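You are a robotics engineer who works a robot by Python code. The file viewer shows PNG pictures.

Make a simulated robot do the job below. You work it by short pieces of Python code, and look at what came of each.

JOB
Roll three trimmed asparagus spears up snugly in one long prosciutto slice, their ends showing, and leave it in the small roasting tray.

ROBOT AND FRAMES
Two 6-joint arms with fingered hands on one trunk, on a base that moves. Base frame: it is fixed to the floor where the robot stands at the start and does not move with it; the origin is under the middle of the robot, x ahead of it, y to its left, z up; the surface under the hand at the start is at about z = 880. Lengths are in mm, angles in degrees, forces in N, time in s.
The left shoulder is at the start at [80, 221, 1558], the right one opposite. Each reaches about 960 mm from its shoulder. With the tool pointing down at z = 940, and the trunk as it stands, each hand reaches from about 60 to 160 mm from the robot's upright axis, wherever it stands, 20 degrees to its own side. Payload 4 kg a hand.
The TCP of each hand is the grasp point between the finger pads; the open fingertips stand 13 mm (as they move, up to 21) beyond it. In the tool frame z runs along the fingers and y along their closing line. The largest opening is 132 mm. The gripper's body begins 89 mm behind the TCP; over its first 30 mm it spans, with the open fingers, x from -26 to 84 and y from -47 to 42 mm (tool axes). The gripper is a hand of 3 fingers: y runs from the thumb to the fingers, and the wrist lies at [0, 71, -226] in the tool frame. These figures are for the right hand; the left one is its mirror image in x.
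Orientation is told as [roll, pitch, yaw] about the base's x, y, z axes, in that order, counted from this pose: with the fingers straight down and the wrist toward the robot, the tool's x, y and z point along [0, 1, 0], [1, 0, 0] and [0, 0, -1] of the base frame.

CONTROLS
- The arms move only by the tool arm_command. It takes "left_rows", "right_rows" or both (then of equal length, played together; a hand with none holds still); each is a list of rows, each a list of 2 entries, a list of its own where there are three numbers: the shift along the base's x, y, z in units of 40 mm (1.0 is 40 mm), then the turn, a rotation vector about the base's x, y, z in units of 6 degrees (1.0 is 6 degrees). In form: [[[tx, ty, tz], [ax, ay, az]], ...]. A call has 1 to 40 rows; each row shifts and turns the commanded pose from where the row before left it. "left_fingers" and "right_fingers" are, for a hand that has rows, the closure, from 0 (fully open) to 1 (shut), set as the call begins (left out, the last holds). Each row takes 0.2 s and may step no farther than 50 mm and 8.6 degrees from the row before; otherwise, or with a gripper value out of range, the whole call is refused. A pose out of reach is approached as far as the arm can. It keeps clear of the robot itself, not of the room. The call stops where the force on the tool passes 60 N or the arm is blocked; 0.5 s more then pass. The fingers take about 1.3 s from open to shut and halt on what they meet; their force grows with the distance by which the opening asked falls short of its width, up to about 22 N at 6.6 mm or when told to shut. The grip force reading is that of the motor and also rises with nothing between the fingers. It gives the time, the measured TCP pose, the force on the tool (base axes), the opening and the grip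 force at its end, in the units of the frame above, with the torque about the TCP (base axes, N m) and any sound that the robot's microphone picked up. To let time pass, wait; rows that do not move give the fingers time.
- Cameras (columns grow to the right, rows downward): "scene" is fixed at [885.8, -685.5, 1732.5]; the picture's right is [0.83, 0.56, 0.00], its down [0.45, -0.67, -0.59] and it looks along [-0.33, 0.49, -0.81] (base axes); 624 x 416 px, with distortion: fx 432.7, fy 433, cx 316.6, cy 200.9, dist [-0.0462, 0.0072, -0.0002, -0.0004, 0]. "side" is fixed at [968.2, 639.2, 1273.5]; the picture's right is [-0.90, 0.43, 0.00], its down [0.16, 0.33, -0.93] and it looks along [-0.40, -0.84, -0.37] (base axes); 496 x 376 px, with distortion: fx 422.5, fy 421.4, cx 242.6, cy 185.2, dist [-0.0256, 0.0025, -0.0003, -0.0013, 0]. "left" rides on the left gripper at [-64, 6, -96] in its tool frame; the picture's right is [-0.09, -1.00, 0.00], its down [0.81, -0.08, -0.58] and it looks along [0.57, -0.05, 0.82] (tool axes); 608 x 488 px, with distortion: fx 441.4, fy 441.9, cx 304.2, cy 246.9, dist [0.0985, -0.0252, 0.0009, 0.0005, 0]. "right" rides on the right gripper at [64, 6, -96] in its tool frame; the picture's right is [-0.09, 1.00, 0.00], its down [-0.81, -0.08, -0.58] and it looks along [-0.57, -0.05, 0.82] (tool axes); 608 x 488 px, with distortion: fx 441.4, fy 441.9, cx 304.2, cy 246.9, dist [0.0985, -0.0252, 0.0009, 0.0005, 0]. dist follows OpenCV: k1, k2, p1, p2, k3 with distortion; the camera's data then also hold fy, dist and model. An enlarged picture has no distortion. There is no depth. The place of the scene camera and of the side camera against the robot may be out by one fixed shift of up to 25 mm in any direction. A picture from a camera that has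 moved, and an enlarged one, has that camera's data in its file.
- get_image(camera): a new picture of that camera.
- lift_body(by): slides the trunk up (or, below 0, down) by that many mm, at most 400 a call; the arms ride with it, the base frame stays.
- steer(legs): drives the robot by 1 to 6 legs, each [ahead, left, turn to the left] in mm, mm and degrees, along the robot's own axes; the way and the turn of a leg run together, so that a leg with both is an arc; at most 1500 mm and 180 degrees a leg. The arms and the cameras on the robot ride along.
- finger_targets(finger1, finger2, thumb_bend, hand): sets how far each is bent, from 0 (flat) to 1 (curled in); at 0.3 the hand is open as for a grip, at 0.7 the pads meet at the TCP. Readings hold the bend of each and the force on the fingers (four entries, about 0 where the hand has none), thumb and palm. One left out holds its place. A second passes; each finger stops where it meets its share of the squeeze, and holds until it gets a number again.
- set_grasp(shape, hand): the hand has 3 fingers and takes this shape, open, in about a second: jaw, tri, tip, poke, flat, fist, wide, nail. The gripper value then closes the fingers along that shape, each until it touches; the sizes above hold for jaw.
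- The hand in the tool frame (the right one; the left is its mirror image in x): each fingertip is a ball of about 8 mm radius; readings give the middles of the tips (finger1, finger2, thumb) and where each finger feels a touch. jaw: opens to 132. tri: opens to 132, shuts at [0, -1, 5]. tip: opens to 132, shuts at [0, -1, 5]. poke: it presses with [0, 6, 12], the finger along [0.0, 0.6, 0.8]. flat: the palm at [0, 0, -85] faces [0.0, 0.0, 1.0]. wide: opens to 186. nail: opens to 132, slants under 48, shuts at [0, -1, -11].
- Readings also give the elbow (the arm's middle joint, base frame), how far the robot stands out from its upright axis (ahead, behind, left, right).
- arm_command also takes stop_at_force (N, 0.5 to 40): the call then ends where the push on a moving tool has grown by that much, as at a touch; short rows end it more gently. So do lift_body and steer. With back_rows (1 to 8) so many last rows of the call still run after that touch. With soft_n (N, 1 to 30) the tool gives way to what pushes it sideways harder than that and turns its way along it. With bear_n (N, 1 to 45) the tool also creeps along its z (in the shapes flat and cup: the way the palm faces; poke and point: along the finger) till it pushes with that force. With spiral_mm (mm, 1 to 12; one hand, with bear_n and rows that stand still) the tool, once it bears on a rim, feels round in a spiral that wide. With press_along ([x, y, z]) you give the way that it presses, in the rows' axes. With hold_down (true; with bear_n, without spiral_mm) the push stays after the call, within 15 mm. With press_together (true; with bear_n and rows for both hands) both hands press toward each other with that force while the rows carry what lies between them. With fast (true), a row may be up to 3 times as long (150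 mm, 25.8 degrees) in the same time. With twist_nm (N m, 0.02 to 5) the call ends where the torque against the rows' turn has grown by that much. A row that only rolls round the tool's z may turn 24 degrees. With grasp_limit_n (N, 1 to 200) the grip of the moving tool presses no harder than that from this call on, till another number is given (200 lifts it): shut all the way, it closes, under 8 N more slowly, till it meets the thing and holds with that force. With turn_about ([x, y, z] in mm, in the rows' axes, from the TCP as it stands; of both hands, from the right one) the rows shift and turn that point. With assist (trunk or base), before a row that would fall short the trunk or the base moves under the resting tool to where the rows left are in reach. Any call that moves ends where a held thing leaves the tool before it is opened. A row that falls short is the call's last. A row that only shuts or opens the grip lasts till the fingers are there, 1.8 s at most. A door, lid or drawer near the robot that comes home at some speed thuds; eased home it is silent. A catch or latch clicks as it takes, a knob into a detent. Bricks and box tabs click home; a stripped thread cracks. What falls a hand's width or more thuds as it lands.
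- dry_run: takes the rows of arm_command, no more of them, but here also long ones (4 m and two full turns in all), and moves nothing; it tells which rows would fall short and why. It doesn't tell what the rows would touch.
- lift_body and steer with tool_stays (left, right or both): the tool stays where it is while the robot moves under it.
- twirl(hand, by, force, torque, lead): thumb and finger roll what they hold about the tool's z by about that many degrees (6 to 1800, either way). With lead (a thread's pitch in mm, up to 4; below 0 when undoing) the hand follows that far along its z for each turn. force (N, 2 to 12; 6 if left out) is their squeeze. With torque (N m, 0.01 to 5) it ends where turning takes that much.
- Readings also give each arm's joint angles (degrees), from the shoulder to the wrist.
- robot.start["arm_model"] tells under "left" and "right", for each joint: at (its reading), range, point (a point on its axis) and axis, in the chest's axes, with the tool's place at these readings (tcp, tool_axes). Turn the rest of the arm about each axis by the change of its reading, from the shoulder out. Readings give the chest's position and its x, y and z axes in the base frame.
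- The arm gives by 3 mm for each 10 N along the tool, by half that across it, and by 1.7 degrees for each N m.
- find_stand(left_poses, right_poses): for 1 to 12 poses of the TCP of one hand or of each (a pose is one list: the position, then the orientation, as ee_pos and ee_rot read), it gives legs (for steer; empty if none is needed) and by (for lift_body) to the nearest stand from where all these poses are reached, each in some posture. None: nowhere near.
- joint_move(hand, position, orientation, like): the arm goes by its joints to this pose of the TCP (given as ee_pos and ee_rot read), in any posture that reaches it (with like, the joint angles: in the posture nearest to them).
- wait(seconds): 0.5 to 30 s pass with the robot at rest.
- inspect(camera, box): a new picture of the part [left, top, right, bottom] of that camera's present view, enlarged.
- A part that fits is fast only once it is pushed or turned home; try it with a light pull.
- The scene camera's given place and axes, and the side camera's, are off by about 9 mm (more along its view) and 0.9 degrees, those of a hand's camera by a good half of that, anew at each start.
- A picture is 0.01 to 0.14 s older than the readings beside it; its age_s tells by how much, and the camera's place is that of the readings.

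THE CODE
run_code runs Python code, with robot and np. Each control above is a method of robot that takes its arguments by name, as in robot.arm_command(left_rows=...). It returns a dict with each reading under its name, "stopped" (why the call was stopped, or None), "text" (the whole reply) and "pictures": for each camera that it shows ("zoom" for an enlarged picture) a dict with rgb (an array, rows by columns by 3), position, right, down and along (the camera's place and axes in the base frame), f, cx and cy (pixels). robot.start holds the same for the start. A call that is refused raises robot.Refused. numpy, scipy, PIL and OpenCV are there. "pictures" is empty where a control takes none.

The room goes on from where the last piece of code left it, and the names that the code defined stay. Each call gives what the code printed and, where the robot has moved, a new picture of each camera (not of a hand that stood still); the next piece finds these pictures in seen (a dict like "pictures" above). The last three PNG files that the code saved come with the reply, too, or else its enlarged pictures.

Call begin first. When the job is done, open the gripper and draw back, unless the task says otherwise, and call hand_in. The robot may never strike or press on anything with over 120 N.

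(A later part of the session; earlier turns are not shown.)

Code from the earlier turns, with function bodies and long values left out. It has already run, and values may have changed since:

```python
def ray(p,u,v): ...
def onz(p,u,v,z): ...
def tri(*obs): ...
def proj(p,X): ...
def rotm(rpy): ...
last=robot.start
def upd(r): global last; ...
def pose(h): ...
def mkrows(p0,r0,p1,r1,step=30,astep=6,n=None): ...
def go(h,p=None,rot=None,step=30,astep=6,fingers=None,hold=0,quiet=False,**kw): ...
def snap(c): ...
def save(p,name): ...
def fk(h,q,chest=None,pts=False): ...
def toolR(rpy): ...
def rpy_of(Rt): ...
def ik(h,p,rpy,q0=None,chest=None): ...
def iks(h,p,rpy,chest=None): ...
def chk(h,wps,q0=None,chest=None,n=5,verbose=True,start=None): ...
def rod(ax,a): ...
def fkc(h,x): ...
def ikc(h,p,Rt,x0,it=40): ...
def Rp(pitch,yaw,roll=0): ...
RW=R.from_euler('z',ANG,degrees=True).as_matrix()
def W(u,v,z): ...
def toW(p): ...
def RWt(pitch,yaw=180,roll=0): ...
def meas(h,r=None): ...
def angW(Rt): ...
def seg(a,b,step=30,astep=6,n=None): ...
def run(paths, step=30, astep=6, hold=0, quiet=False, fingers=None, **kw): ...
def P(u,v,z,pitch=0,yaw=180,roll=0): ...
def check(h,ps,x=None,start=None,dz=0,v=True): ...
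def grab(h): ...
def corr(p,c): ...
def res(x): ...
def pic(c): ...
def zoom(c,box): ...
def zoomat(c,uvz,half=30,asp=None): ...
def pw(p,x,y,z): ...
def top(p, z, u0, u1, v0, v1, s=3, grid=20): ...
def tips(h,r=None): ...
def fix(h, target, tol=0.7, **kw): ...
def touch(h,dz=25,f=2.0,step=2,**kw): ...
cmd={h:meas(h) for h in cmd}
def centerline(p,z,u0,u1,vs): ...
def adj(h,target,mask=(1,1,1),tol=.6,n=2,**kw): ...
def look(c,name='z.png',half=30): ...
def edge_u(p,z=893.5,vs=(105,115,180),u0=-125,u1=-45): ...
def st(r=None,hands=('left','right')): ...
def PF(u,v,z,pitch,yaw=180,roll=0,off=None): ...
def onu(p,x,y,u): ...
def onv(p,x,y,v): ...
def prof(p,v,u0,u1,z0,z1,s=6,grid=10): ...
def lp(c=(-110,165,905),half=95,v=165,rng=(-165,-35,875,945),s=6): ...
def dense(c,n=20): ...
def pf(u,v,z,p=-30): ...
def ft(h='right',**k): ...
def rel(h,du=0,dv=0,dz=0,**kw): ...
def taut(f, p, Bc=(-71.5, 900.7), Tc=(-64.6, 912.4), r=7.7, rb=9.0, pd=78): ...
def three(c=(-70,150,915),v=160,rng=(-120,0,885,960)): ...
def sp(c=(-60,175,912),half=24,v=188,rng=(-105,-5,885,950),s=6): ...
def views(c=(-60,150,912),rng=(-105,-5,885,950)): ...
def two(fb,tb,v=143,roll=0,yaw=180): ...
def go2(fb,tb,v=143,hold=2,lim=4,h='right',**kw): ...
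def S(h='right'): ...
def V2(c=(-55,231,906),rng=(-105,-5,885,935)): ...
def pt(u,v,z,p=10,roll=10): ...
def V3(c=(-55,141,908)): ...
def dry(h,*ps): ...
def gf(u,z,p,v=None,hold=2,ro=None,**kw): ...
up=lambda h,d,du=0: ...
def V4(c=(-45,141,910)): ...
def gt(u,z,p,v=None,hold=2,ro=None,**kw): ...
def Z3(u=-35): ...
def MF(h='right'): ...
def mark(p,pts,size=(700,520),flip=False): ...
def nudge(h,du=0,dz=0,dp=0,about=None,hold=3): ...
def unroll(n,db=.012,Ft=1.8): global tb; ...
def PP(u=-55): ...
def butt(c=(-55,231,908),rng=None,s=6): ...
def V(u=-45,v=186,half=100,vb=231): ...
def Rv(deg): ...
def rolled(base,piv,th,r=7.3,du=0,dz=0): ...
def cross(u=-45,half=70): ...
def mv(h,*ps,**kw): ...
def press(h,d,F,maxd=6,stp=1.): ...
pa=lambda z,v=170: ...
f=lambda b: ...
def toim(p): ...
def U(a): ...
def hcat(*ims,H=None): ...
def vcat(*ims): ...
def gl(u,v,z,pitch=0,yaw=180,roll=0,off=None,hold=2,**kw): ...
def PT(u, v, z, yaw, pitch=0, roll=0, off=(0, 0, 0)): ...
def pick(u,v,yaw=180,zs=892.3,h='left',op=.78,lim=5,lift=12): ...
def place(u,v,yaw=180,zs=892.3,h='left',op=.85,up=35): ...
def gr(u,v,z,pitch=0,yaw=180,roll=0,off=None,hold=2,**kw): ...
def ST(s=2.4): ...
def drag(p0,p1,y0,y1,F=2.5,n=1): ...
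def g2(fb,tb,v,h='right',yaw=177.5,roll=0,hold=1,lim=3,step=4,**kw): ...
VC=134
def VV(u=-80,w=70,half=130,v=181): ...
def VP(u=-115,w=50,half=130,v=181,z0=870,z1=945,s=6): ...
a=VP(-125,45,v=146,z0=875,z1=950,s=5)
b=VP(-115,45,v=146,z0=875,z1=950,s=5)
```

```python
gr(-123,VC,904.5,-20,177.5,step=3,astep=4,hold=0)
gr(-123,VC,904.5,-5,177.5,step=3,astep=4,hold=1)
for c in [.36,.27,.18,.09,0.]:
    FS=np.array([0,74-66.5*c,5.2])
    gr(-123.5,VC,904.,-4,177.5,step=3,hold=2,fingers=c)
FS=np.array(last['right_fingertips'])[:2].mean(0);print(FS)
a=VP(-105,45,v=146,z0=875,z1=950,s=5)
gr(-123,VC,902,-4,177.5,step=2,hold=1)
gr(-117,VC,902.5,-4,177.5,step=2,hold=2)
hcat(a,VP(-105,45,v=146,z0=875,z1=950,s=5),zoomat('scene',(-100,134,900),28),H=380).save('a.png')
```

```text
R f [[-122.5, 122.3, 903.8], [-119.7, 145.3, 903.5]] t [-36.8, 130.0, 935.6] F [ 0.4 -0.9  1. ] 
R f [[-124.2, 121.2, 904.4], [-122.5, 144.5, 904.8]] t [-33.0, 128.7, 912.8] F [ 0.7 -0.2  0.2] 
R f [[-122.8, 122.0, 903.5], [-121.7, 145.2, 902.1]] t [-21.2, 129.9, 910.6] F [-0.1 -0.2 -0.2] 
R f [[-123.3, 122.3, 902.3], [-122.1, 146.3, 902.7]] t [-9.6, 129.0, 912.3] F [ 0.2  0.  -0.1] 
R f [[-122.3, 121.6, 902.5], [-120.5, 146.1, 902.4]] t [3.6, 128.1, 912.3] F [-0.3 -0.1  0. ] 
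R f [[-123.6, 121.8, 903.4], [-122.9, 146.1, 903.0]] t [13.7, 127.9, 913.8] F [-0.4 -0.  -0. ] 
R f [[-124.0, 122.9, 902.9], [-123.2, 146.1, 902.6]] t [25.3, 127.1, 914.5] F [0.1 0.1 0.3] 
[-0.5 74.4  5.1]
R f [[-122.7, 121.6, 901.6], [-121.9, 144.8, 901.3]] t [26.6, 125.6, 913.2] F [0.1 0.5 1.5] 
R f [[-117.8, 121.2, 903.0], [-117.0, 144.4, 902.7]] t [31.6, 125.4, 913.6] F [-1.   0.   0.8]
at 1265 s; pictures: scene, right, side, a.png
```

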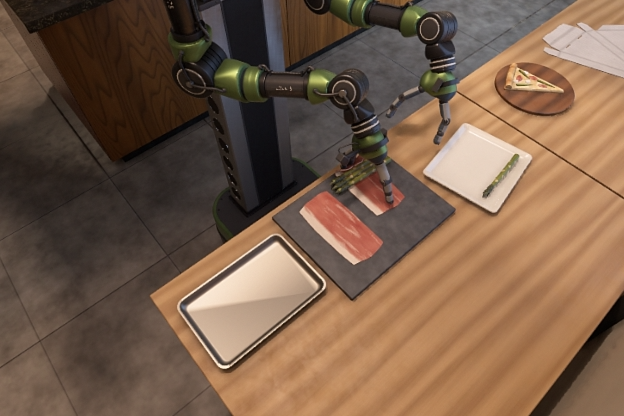

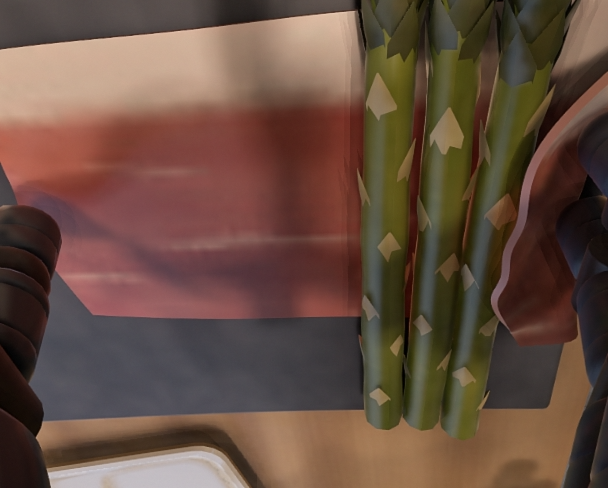

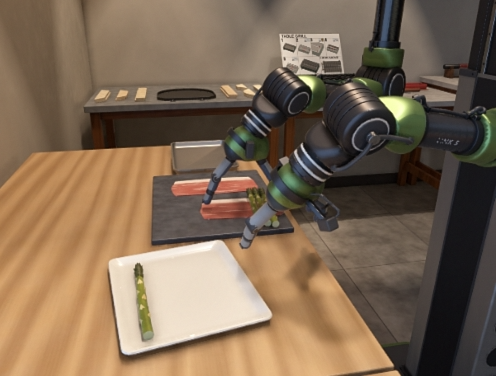

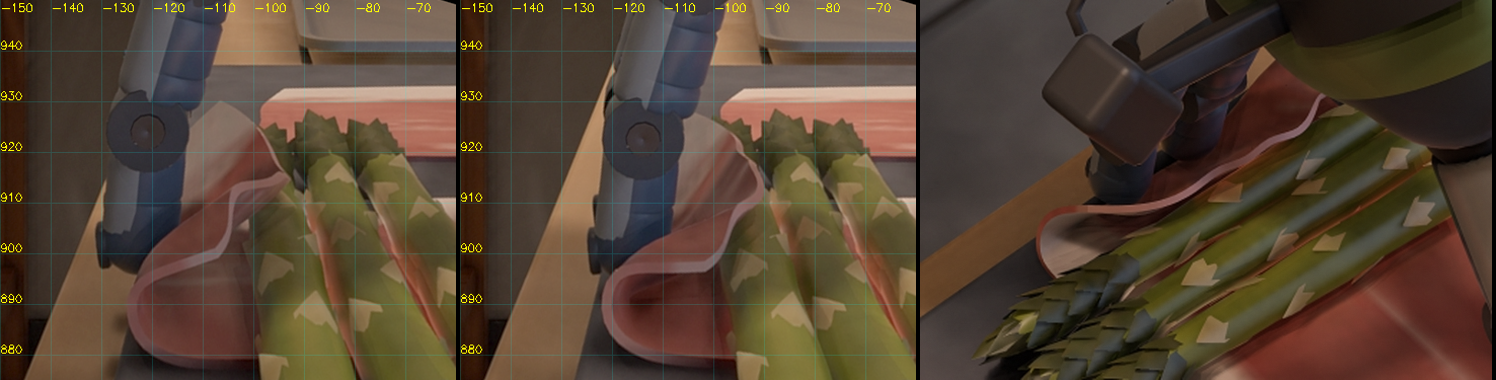

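```python
gr(-124,VC,905,-4,177.5,step=2,hold=0)
gr(-131,VC,906,-4,177.5,step=2,hold=3)
a=VP(-105,45,v=146,z0=875,z1=950,s=5)
for c in [.09,.18,.27,.36,.45]:
    FS=np.array([0,74-66.5*c,5.2])
    gr(-131,VC,906,-3,177.5,step=3,hold=2,fingers=c)
hcat(a,VP(-105,45,v=146,z0=875,z1=950,s=5),snap('right'),H=380).save('a.png')
```

```text
R f [[-123.3, 122.6, 905.6], [-121.8, 146.0, 904.6]] t [26.1, 126.4, 916.4] F [-0.1  0.2  0.1] 
R f [[-132.9, 121.8, 906.9], [-131.4, 145.2, 905.9]] t [16.4, 125.5, 917.7] F [ 0.4 -0.1 -0.1] 
R f [[-129.8, 123.3, 905.6], [-129.2, 146.8, 904.8]] t [7.9, 128.0, 914.4] F [-0.2 -0.1  0.1] 
R f [[-129.5, 122.4, 904.9], [-129.7, 145.1, 905.0]] t [-4.6, 128.2, 912.9] F [-0.1  0.   0.3] 
R f [[-132.3, 122.6, 904.2], [-130.3, 146.9, 903.7]] t [-20.0, 129.0, 913.1] F [-0.2  0.1 -0. ] 
R f [[-132.8, 123.3, 904.0], [-131.0, 146.6, 904.2]] t [-30.9, 130.0, 910.5] F [ 0.2  0.1 -0. ] 
R f [[-130.5, 121.6, 902.7], [-130.3, 145.5, 903.6]] t [-41.9, 130.1, 909.9] F [-0.1 -0.  -0.1]
at 1274 s; pictures: scene, right, side, a.png
```

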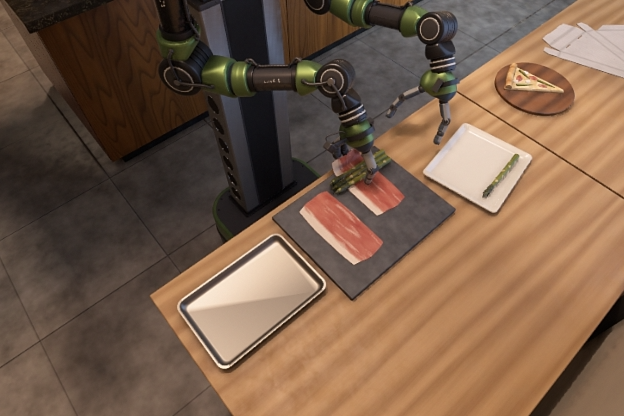

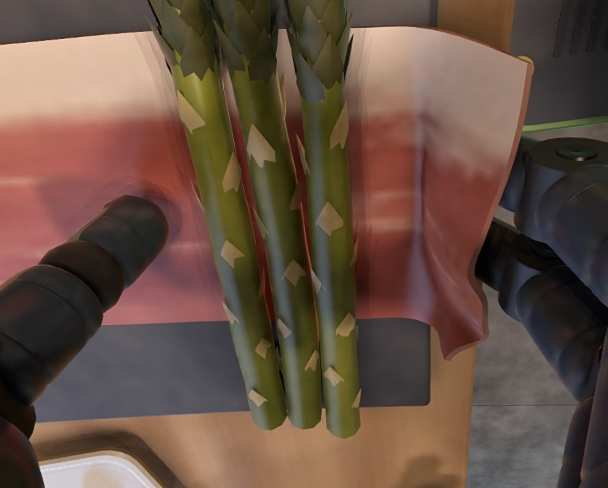

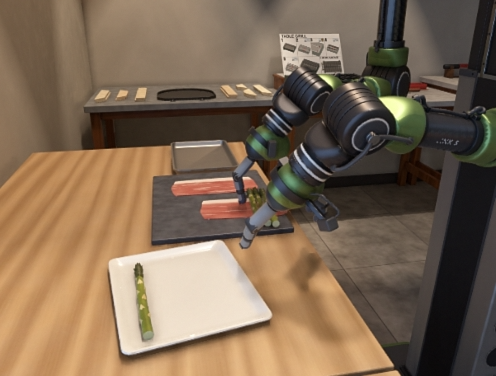

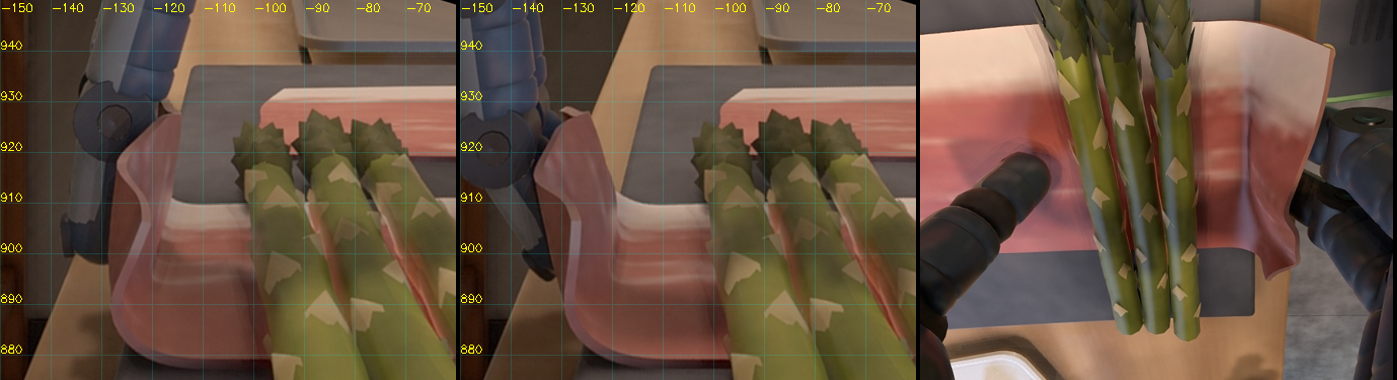

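```python
for tu,vv in [(-48,134),(-54,136),(-60,137),(-66,137)]:
    g2((-130.5,904),(tu,906),vv,hold=3,lim=5,step=2)
a=VP(-105,45,v=146,z0=875,z1=950,s=5)
hcat(a,snap('right'),zoomat('scene',(-100,134,900),34),H=380).save('a.png')
```

```text
f [-131.   901.3] t [-48.  902.6] v 132.6 p -1 F [-0.3 -0.3  0.1] ff [0. 0. 0.] 
f [-128.9  903.1] t [-52.1 904.8] v 134.2 p -1 F [0.2 0.2 0.1] ff [0.  0.  0.3] 
f [-130.2  901.9] t [-59.2 904.4] v 136.0 p -2 F [-0.2  0.1  0.5] ff [0.1 0.  0. ] 
f [-129.8  903.9] t [-65.  905.9] v 135.5 p -2 F [ 0.  -0.2  0.1] ff [0.  0.1 0.1]
at 1279 s; pictures: scene, right, side, a.png
```

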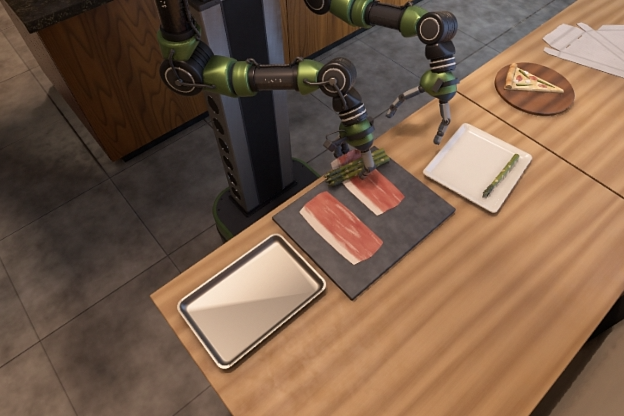

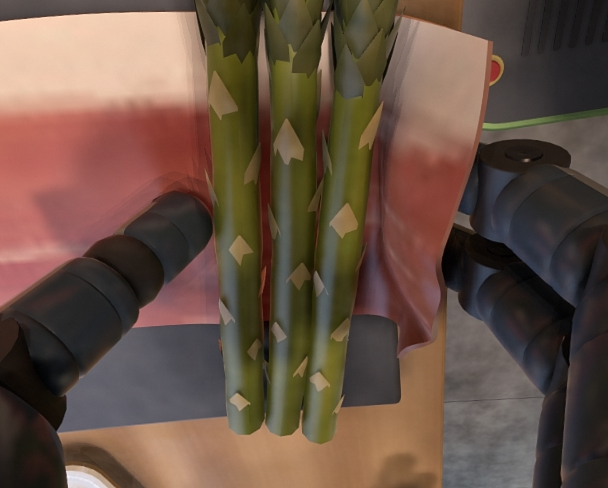

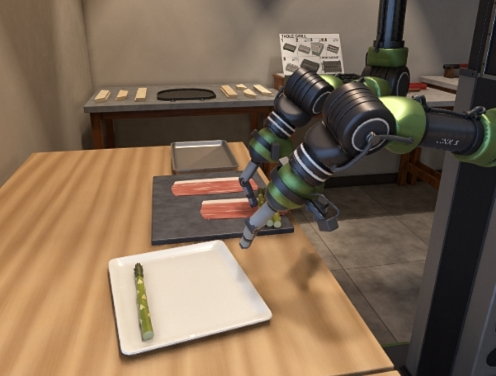

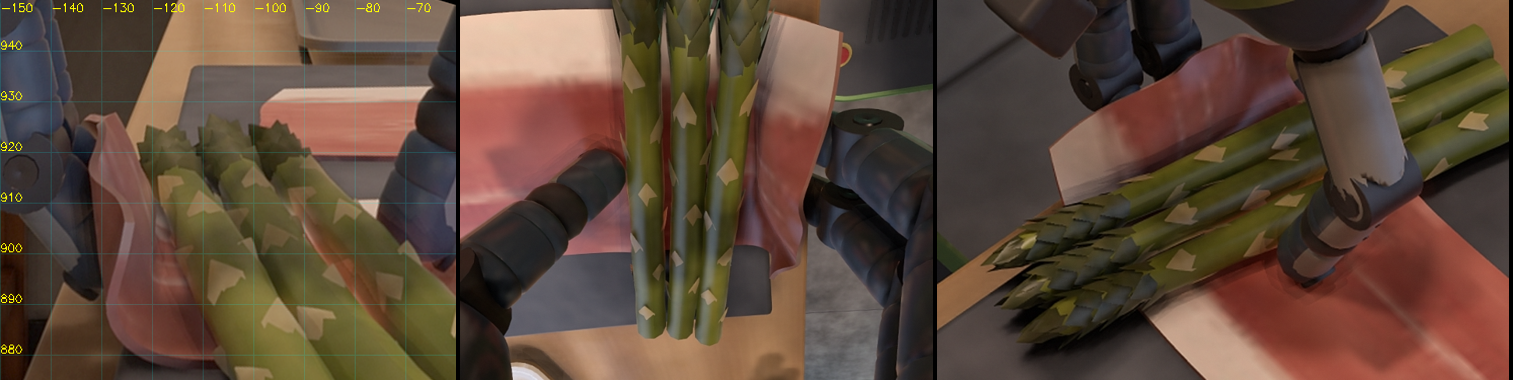

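```python
g2((-130.5,904),(-57,906),137,hold=3,lim=5,step=2)
g2((-130.5,904),(-57,906),155,yaw=187,hold=2,lim=5,step=3)
for tu in [-62,-66,-70]:
    g2((-130.5,904),(tu,906),155.5,yaw=187,hold=3,lim=5,step=2)
a=VP(-105,45,v=146,z0=875,z1=950,s=5)
hcat(a,top(snap('right'),901,-150,-40,40,240,s=2.2,grid=10),zoomat('scene',(-100,134,900),34),H=420).save('a.png')
```

```text
f [-130.7  903.6] t [-58.1 904.3] v 134.9 p -2 F [-0.1 -0.1  0. ] ff [0.1 0.  0.1] 
f [-130.6  903. ] t [-58.5 903.7] v 160.5 p -2 F [-0.   0.4 -0.1] ff [0. 0. 0.] 
f [-129.4  902.7] t [-61.8 904.4] v 158.6 p -2 F [0.3 0.4 0.2] ff [0.  0.1 0.1] 
f [-129.9  902.3] t [-65.7 904.7] v 160.2 p -2 F [ 0.2 -0.  -0.1] ff [0. 0. 0.] 
f [-130.6  902.3] t [-71.2 904.7] v 160.4 p -2 F [ 0.2 -0.4  0. ] ff [0.  0.  1.3]
at 1285 s; pictures: scene, right, side, a.png
```

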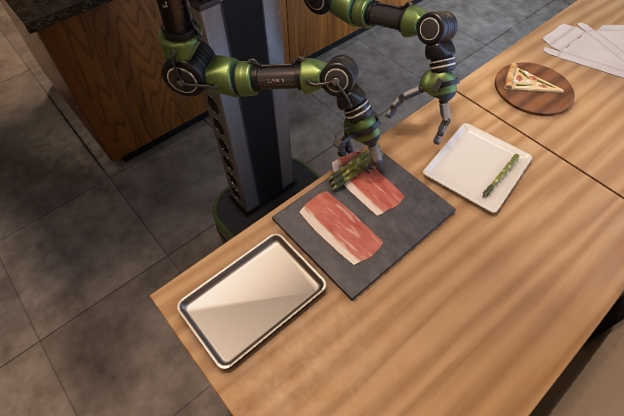

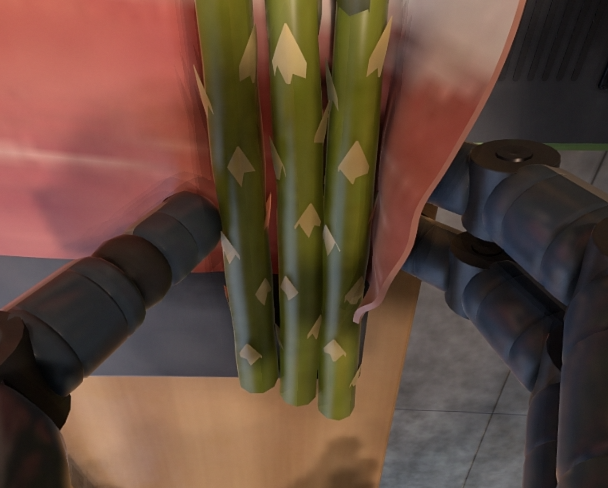

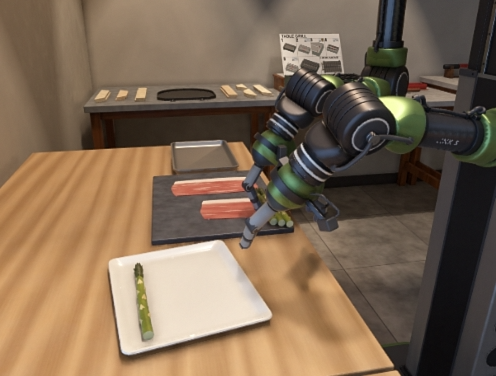

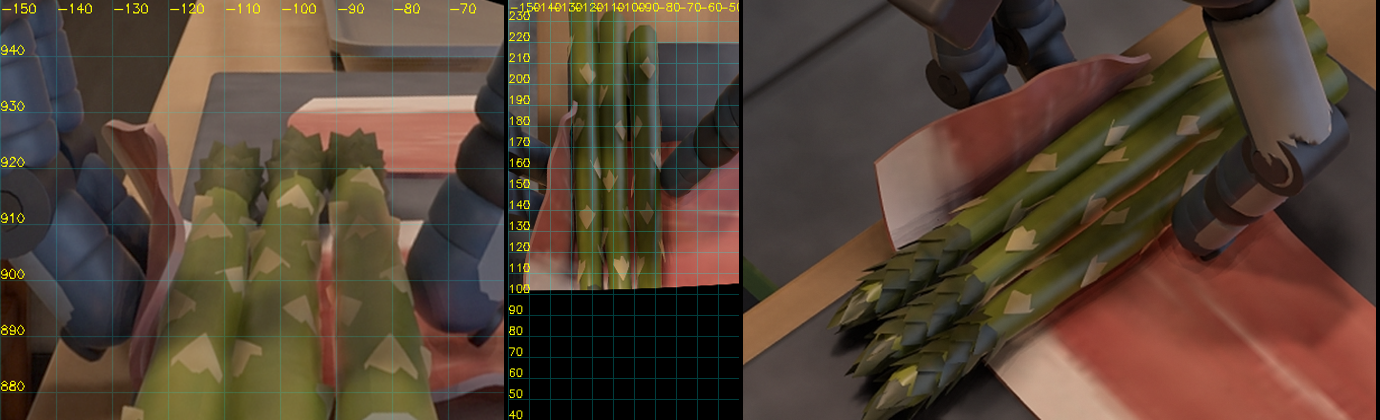

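```python
g2((-132,904),(-67,906),155.5,yaw=187,hold=3,lim=5,step=2)
g2((-132,904.5),(-67,906),135,yaw=179,hold=2,lim=5,step=3)
g2((-129.5,905),(-70.5,906),135,yaw=179,hold=3,lim=5,step=2)
a=VP(-100,45,v=146,z0=875,z1=950,s=5)
g2((-127,909),(-71,906),135,yaw=179,hold=3,lim=5,step=2)
g2((-124,912),(-71,906),135,yaw=179,hold=3,lim=5,step=2)
hcat(a,VP(-100,45,v=146,z0=875,z1=950,s=5),snap('right'),H=380).save('a.png')
```

```text
f [-133.2  903.5] t [-68.4 905. ] v 160.4 p -2 F [ 0.2 -0.2  0.2] ff [0. 0. 0.] 
f [-132.1  902.3] t [-66.8 903. ] v 135.3 p -1 F [-0.1 -0.3  0.4] ff [0. 0. 0.] 
R uvz [-101.2  135.4  908.4] pyr [  0.1 179.3  -0.2] F [-0.5 -0.8  0.5] w 41.3 gf 0.1 ff [0.0, 0.0, 0.0, 0.0, 0.2, 0.1] | cmd [-101.2  135.4  908.4]
STOPPED stopped in row 4 (right hand): the held thing left the tool; the commanded pose is now the measured one
  > right_touch: [-, -, [0.1, -23.2, 5.1]]
f [-129.3  904. ] t [-71.3 906.7] v 136.2 p -1 F [ 0.   0.3 -0.4] ff [0.  0.1 0.7] 
f [-127.9  907.5] t [-70.2 905.4] v 134.1 p 3 F [0.3 0.3 0.8] ff [0.  0.  2.7] 
f [-124.9  913.4] t [-70.3 907.2] v 135.9 p 6 F [ 1.2 -0.2  2.7] ff [0.  0.1 5.2]
at 1293 s; pictures: scene, right, side, a.png
```

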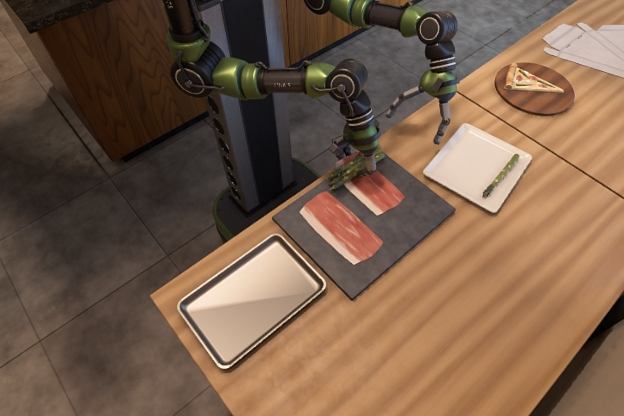

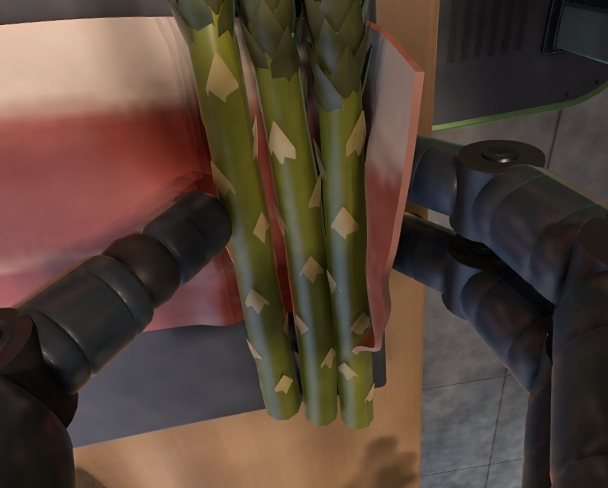

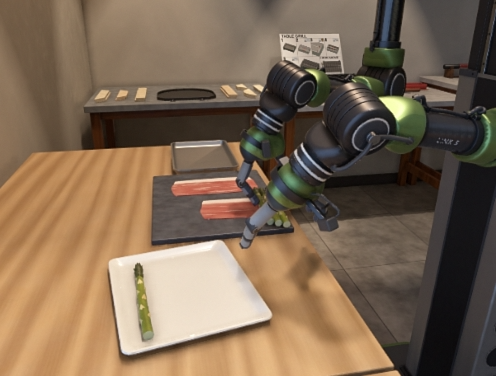

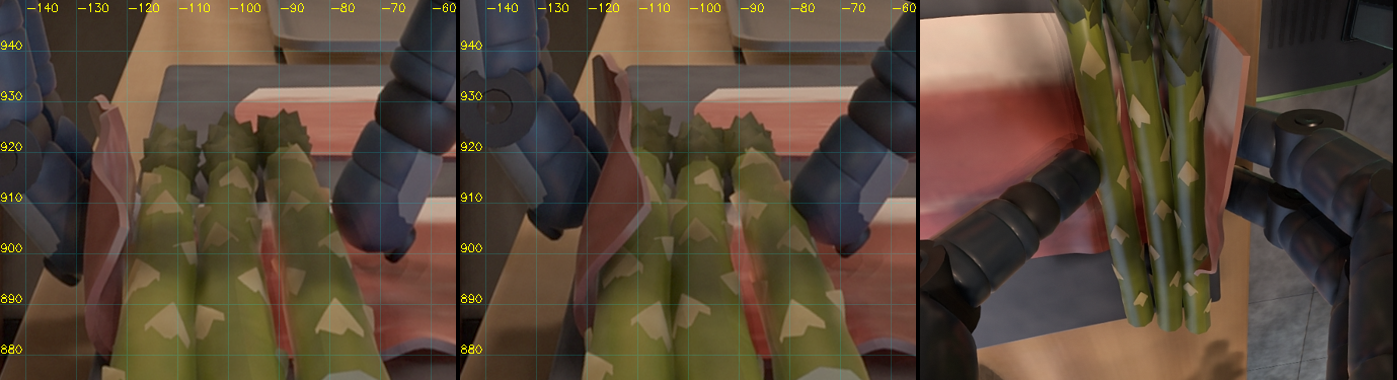

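```python
g2((-123,913),(-64,907),135,yaw=179,hold=3,lim=5,step=2)
g2((-121,913),(-58,908),135,yaw=179,hold=3,lim=5,step=2)
def PR(u,v=146,w=45,s=5,z0=880,z1=945): return VP(u,w,v=v,z0=z0,z1=z1,s=s)
def BT(u,w=35): return prof(zoomat('left',(u,222,902),110),224,u-w,u+w,885,925,s=6)
hcat(PR(-95),BT(-98),snap('right'),H=330).save('a.png')
```

```text
f [-123.2  912.9] t [-64.  906.1] v 134.3 p 6 F [ 0.  -0.1  0.3] ff [0.1 0.1 0.1] 
f [-120.2  913.5] t [-56.5 908.1] v 135.0 p 5 F [-0.8  0.   0.4] ff [0. 0. 0.]
at 1296 s; pictures: scene, right, side, a.png
```

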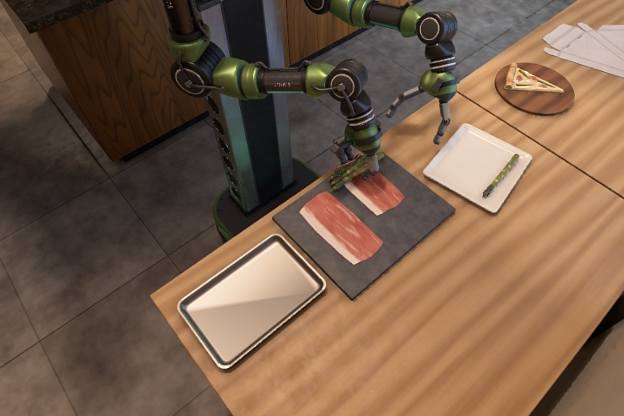

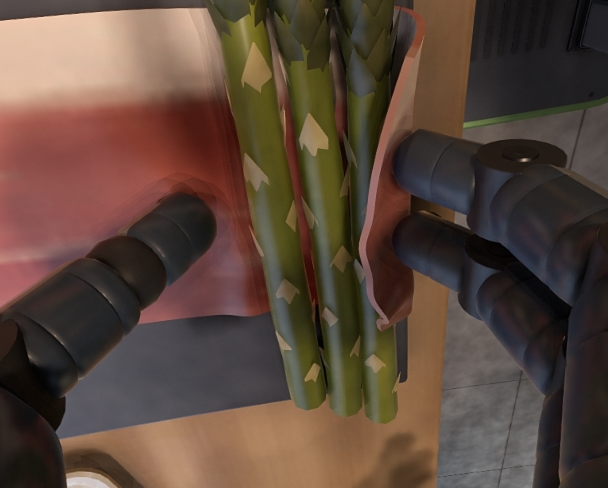

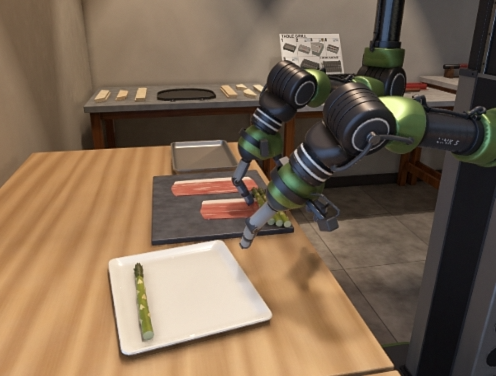

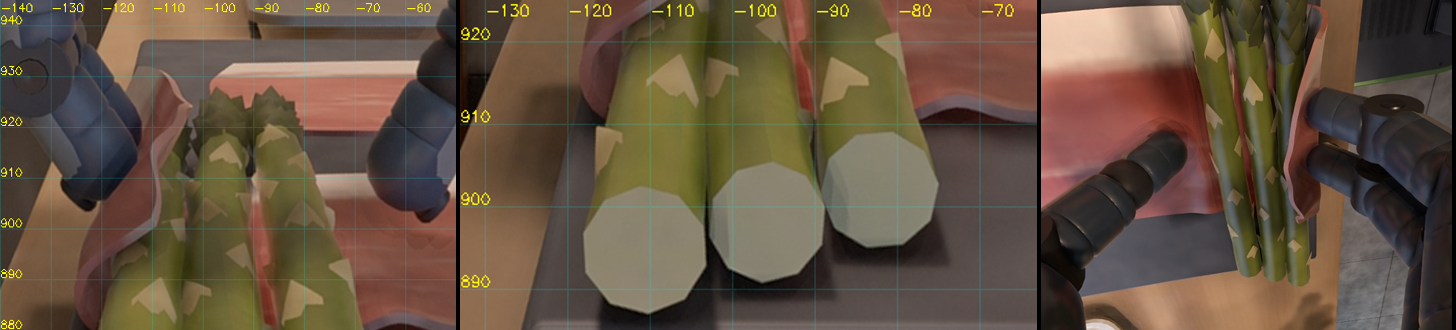

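```python
for c,p in [(.56,3),(.48,1),(.4,0),(.32,-1),(.24,-1),(.16,-1),(.08,-1),(0.,-1)]:
    FS=np.array([0,74-66.5*c,5.4])
    gr(-120.5,135,914.5,p,179,step=3,hold=2,fingers=c)
FS=np.array(last['right_fingertips'])[:2].mean(0);print(FS)
hcat(PR(-95),BT(-98),zoomat('scene',(-100,134,900),34),H=330).save('a.png')
```

```text
R f [[-120.7, 125.6, 914.6], [-119.5, 149.4, 916.0]] t [-45.7, 135.1, 911.5] F [-0.2  0.2  0.2] 
R f [[-120.8, 123.3, 916.0], [-120.0, 147.1, 914.8]] t [-35.2, 133.9, 915.0] F [ 0.1 -0.5  0. ] 
R f [[-120.6, 124.3, 914.0], [-121.3, 147.4, 914.2]] t [-25.7, 133.5, 914.3] F [0.2 0.2 0.6] 
R f [[-118.6, 123.9, 914.4], [-119.0, 146.7, 914.5]] t [-12.9, 133.7, 917.2] F [-0.3 -0.   0.1] 
R f [[-120.5, 123.9, 915.6], [-121.0, 147.9, 915.5]] t [-3.8, 133.3, 918.1] F [-0.3  0.5  0.3] 
R f [[-119.5, 122.8, 914.4], [-120.5, 147.8, 914.7]] t [8.1, 133.0, 917.4] F [-0.1  0.3  0.7] 
R f [[-120.9, 124.2, 913.1], [-121.6, 147.9, 913.3]] t [18.1, 132.8, 916.8] F [ 0.4 -0.2 -0.3] 
R f [[-120.9, 124.3, 914.4], [-121.1, 148.8, 913.5]] t [27.9, 133.9, 917.3] F [-0.  -0.2 -0.2] 
[ 0.1 74.4  4.8]
at 1304 s; pictures: scene, right, side, a.png
```

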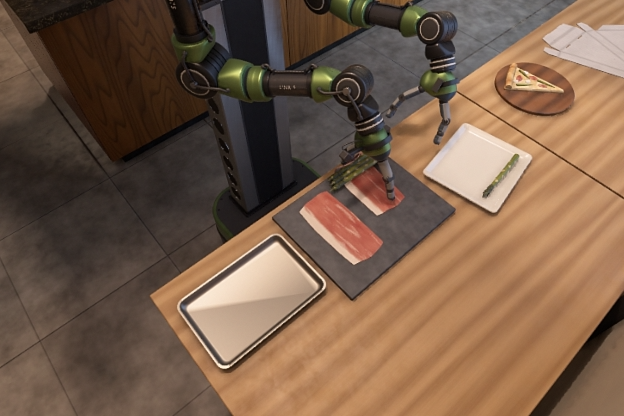

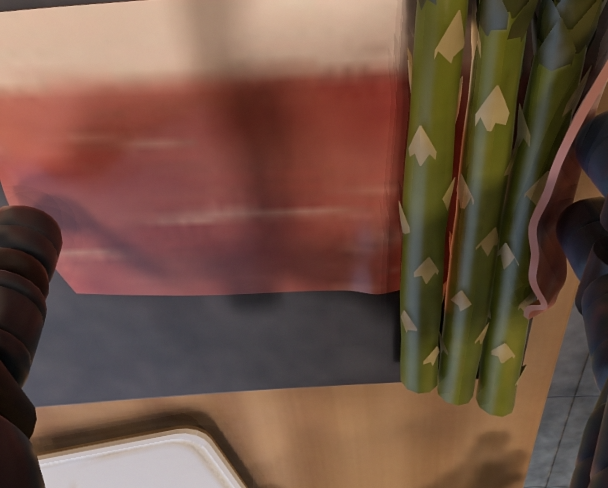

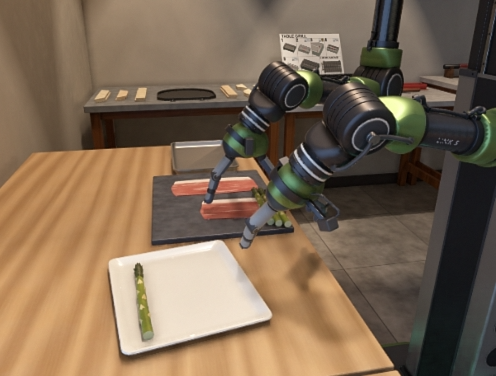

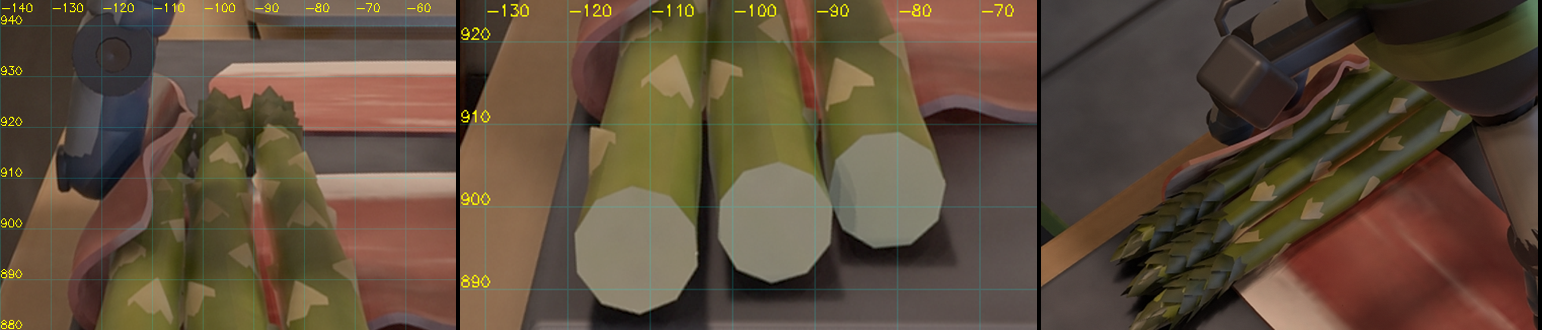

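```python
def stroke(du,dz=0,F=1.5,h='right',step=1.2,hold=2,dv=None):
    p,Rr=cmd[h]
    r=mv(h,(p+RW@np.array([du,-.03*du if dv is None else dv,dz]),Rr),step=step,hold=hold,bear_n=F,quiet=True)
    t=tips(h);print('f',t[:2].round(1).tolist(),'t',t[2].round(1),'F',MF(h),(r['stopped'] or '')[:50])
stroke(0.,0,hold=5)
stroke(8,2)
a=PR(-90)
stroke(8,1)
hcat(a,PR(-90),BT(-92),H=330).save('a.png')
```

```text
f [[-120.8, 123.9, 914.0], [-121.0, 148.4, 913.0]] t [ 28.  133.5 916.8] F [-0.3  0.3  0.8] 
f [[-111.9, 123.8, 916.1], [-110.2, 147.8, 915.3]] t [ 37.  133.4 918.6] F [-1.1 -0.2  2.1] 
f [[-104.5, 123.2, 917.7], [-104.0, 147.5, 917.0]] t [ 44.4 132.6 920.2] F [-0.9  0.6  1.6]
at 1310 s; pictures: scene, right, side, a.png
```

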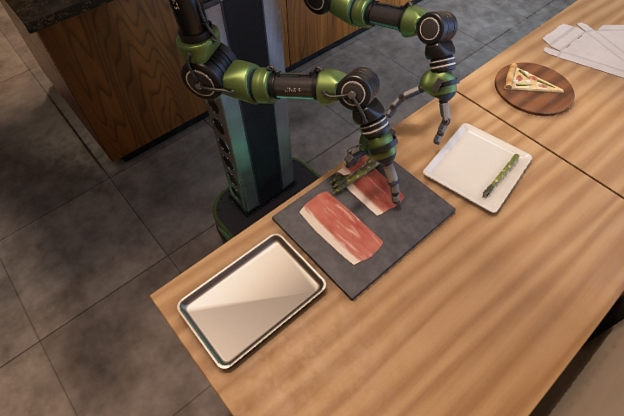

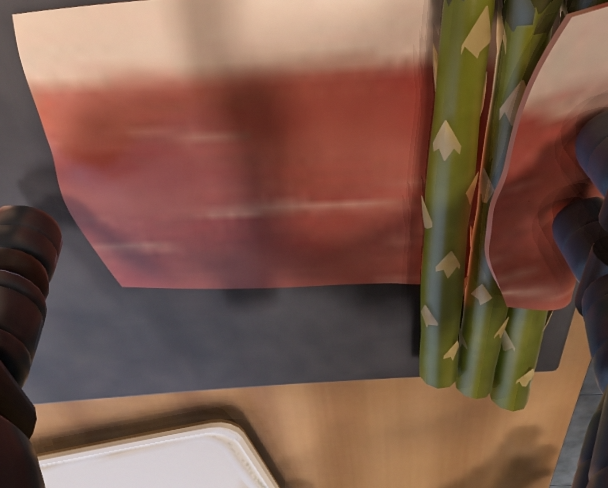

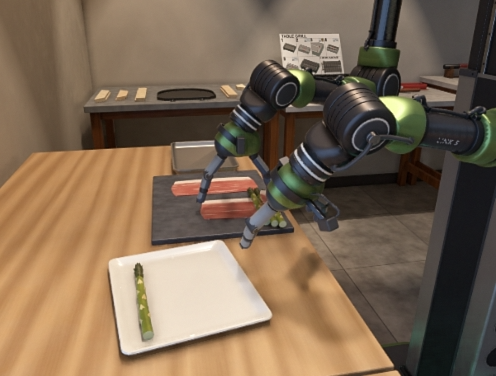

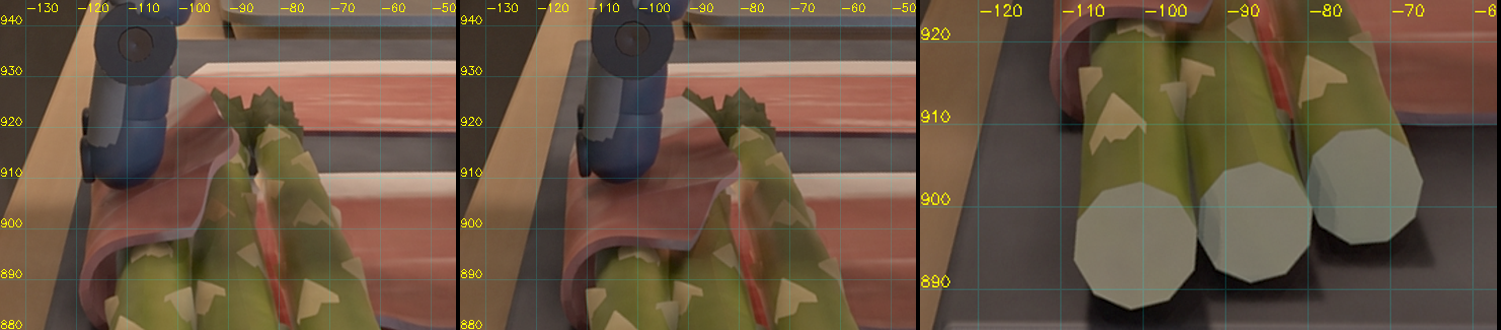

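```python
stroke(14,-.5,F=1.2)
a=PR(-75)
stroke(14,0,F=1.2)
vcat(hcat(a,PR(-70),BT(-78),H=330),hcat(snap('right'),zoomat('scene',(-75,134,900),34),H=380)).save('a.png')
```

```text
f [[-91.7, 123.7, 917.0], [-91.4, 148.0, 916.3]] t [ 57.1 133.8 919.9] F [-0.4  0.2  0.8] 
f [[-75.9, 122.5, 918.7], [-75.5, 146.8, 917.9]] t [ 72.9 132.1 921.5] F [0.3 0.2 0.9]
at 1316 s; pictures: scene, right, side, a.png
```

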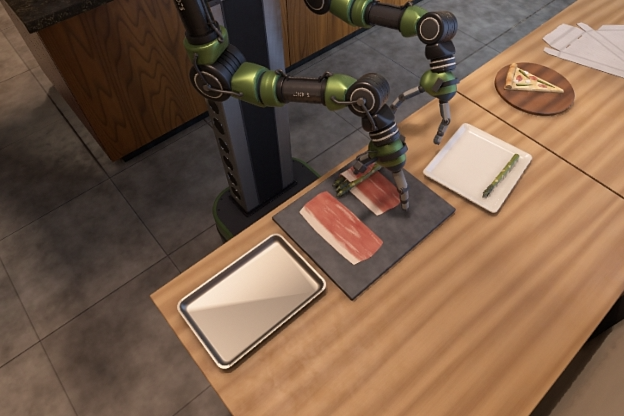

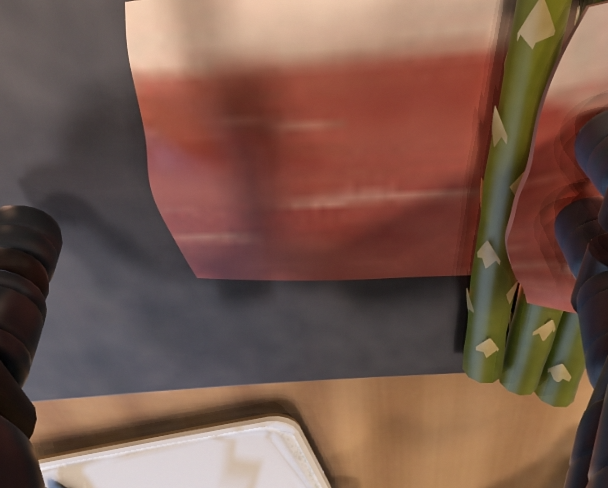

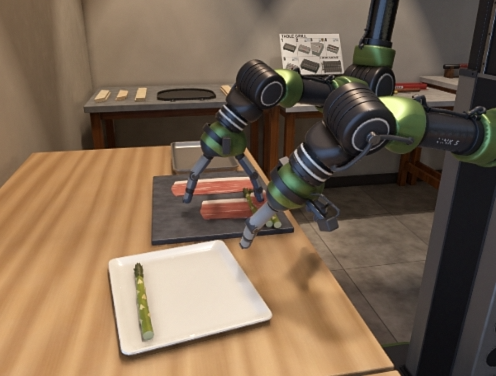

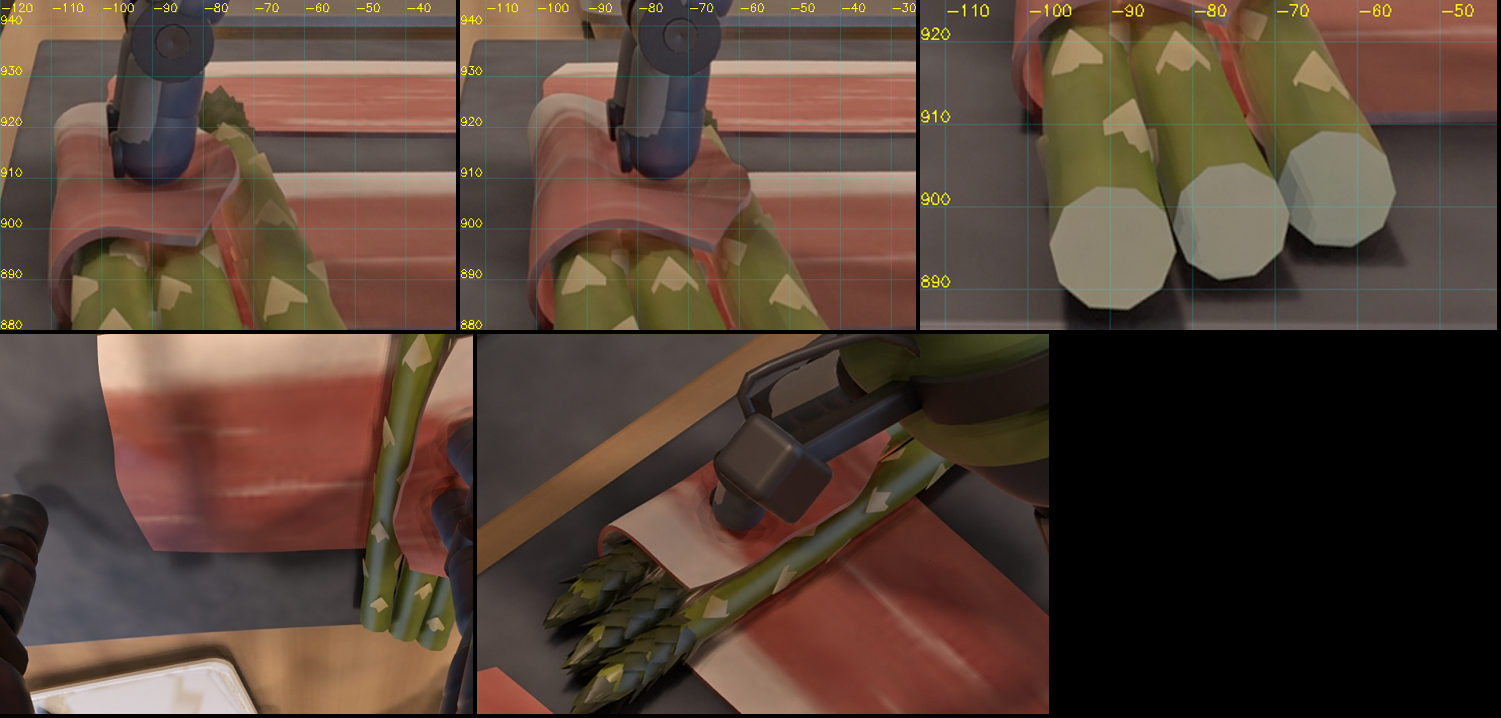

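```python
rel('right',0,0,4,step=1.5,hold=4,quiet=True);S()
a=PR(-75,z1=950)
rel('right',0,0,4,step=1.5,hold=6,quiet=True);S()
hcat(a,PR(-75,z1=950),zoomat('scene',(-75,134,900),34),H=350).save('a.png')
```

```text
f [-76.9 921.7] t [ 71.7 925.1] v 132.2 F [0.6 0.2 1.2] ff [0.  0.  0.1 0.  0.  0. ] bend [0.3, 0.29, 0.31] None
f [-77. 926.] t [ 71.7 929.4] v 132.4 F [0.2 0.9 0.2] ff [0.1 0.  0.  0.  0.1 0.1] bend [0.3, 0.29, 0.31] None
at 1319 s; pictures: scene, right, side, a.png
```

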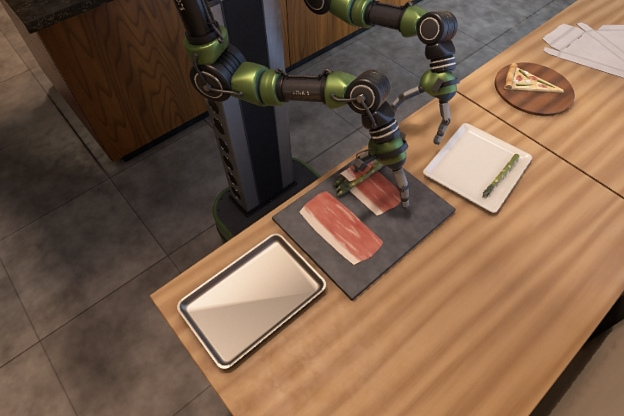

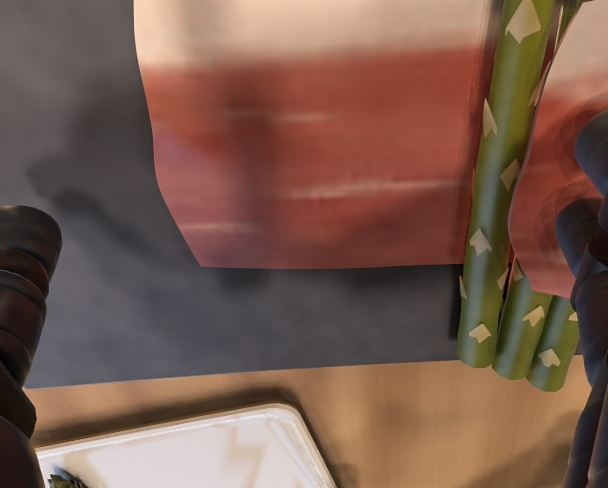

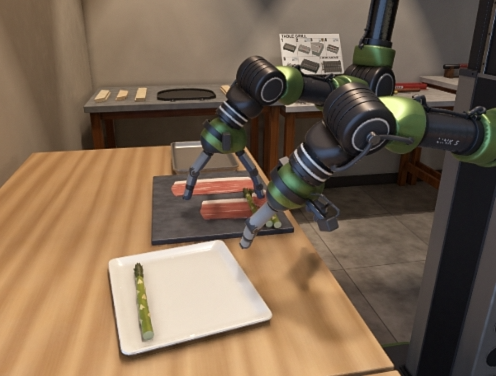

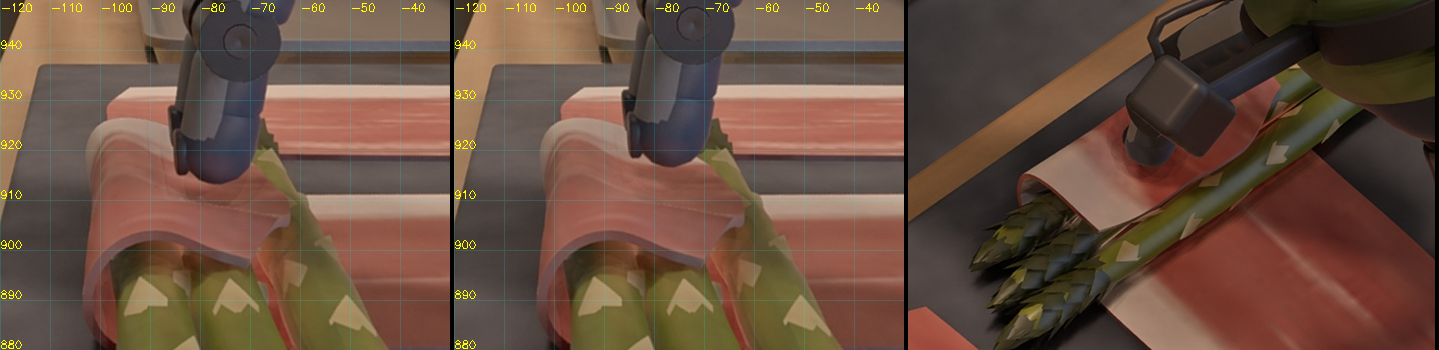

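```python
gr(-84,135,931,-1,179,step=5,hold=0)
gr(-106,135,928,-1,179,step=6,hold=0)
gr(-108,135,914,-1,179,step=3,hold=1)
gr(-103,135,913.5,-1,179,step=1.5,hold=2)
a=PR(-70)
stroke(10,2,F=1.3)
b=PR(-65)
stroke(10,1,F=1.3)
vcat(hcat(a,b,PR(-60),H=330),hcat(BT(-62),zoomat('scene',(-60,134,900),34),H=330)).save('a.png')
```

```text
R f [[-85.8, 124.4, 929.8], [-85.6, 148.7, 929.3]] t [63.0, 135.4, 934.0] F [-0.1 -0.3  0.5] 
R f [[-106.3, 124.4, 927.4], [-106.1, 148.7, 926.8]] t [42.5, 135.4, 931.1] F [0.3 0.6 0.6] 
R f [[-108.1, 124.0, 913.6], [-108.0, 148.3, 913.0]] t [40.6, 134.9, 917.3] F [-0.1 -0.3  0.2] 
R f [[-103.2, 123.1, 913.2], [-103.5, 147.1, 912.6]] t [45.5, 134.0, 916.9] F [ 0.1 -0.3  0.3] 
f [[-93.5, 123.6, 912.4], [-92.9, 148.0, 911.6]] t [ 55.2 134.8 915.8] F [-1.3  0.2  1. ] 
f [[-83.4, 123.8, 912.2], [-82.7, 148.2, 911.4]] t [ 65.3 134.4 915.6] F [-0.9  0.2  0.9]
at 1329 s; pictures: scene, right, side, a.png
```

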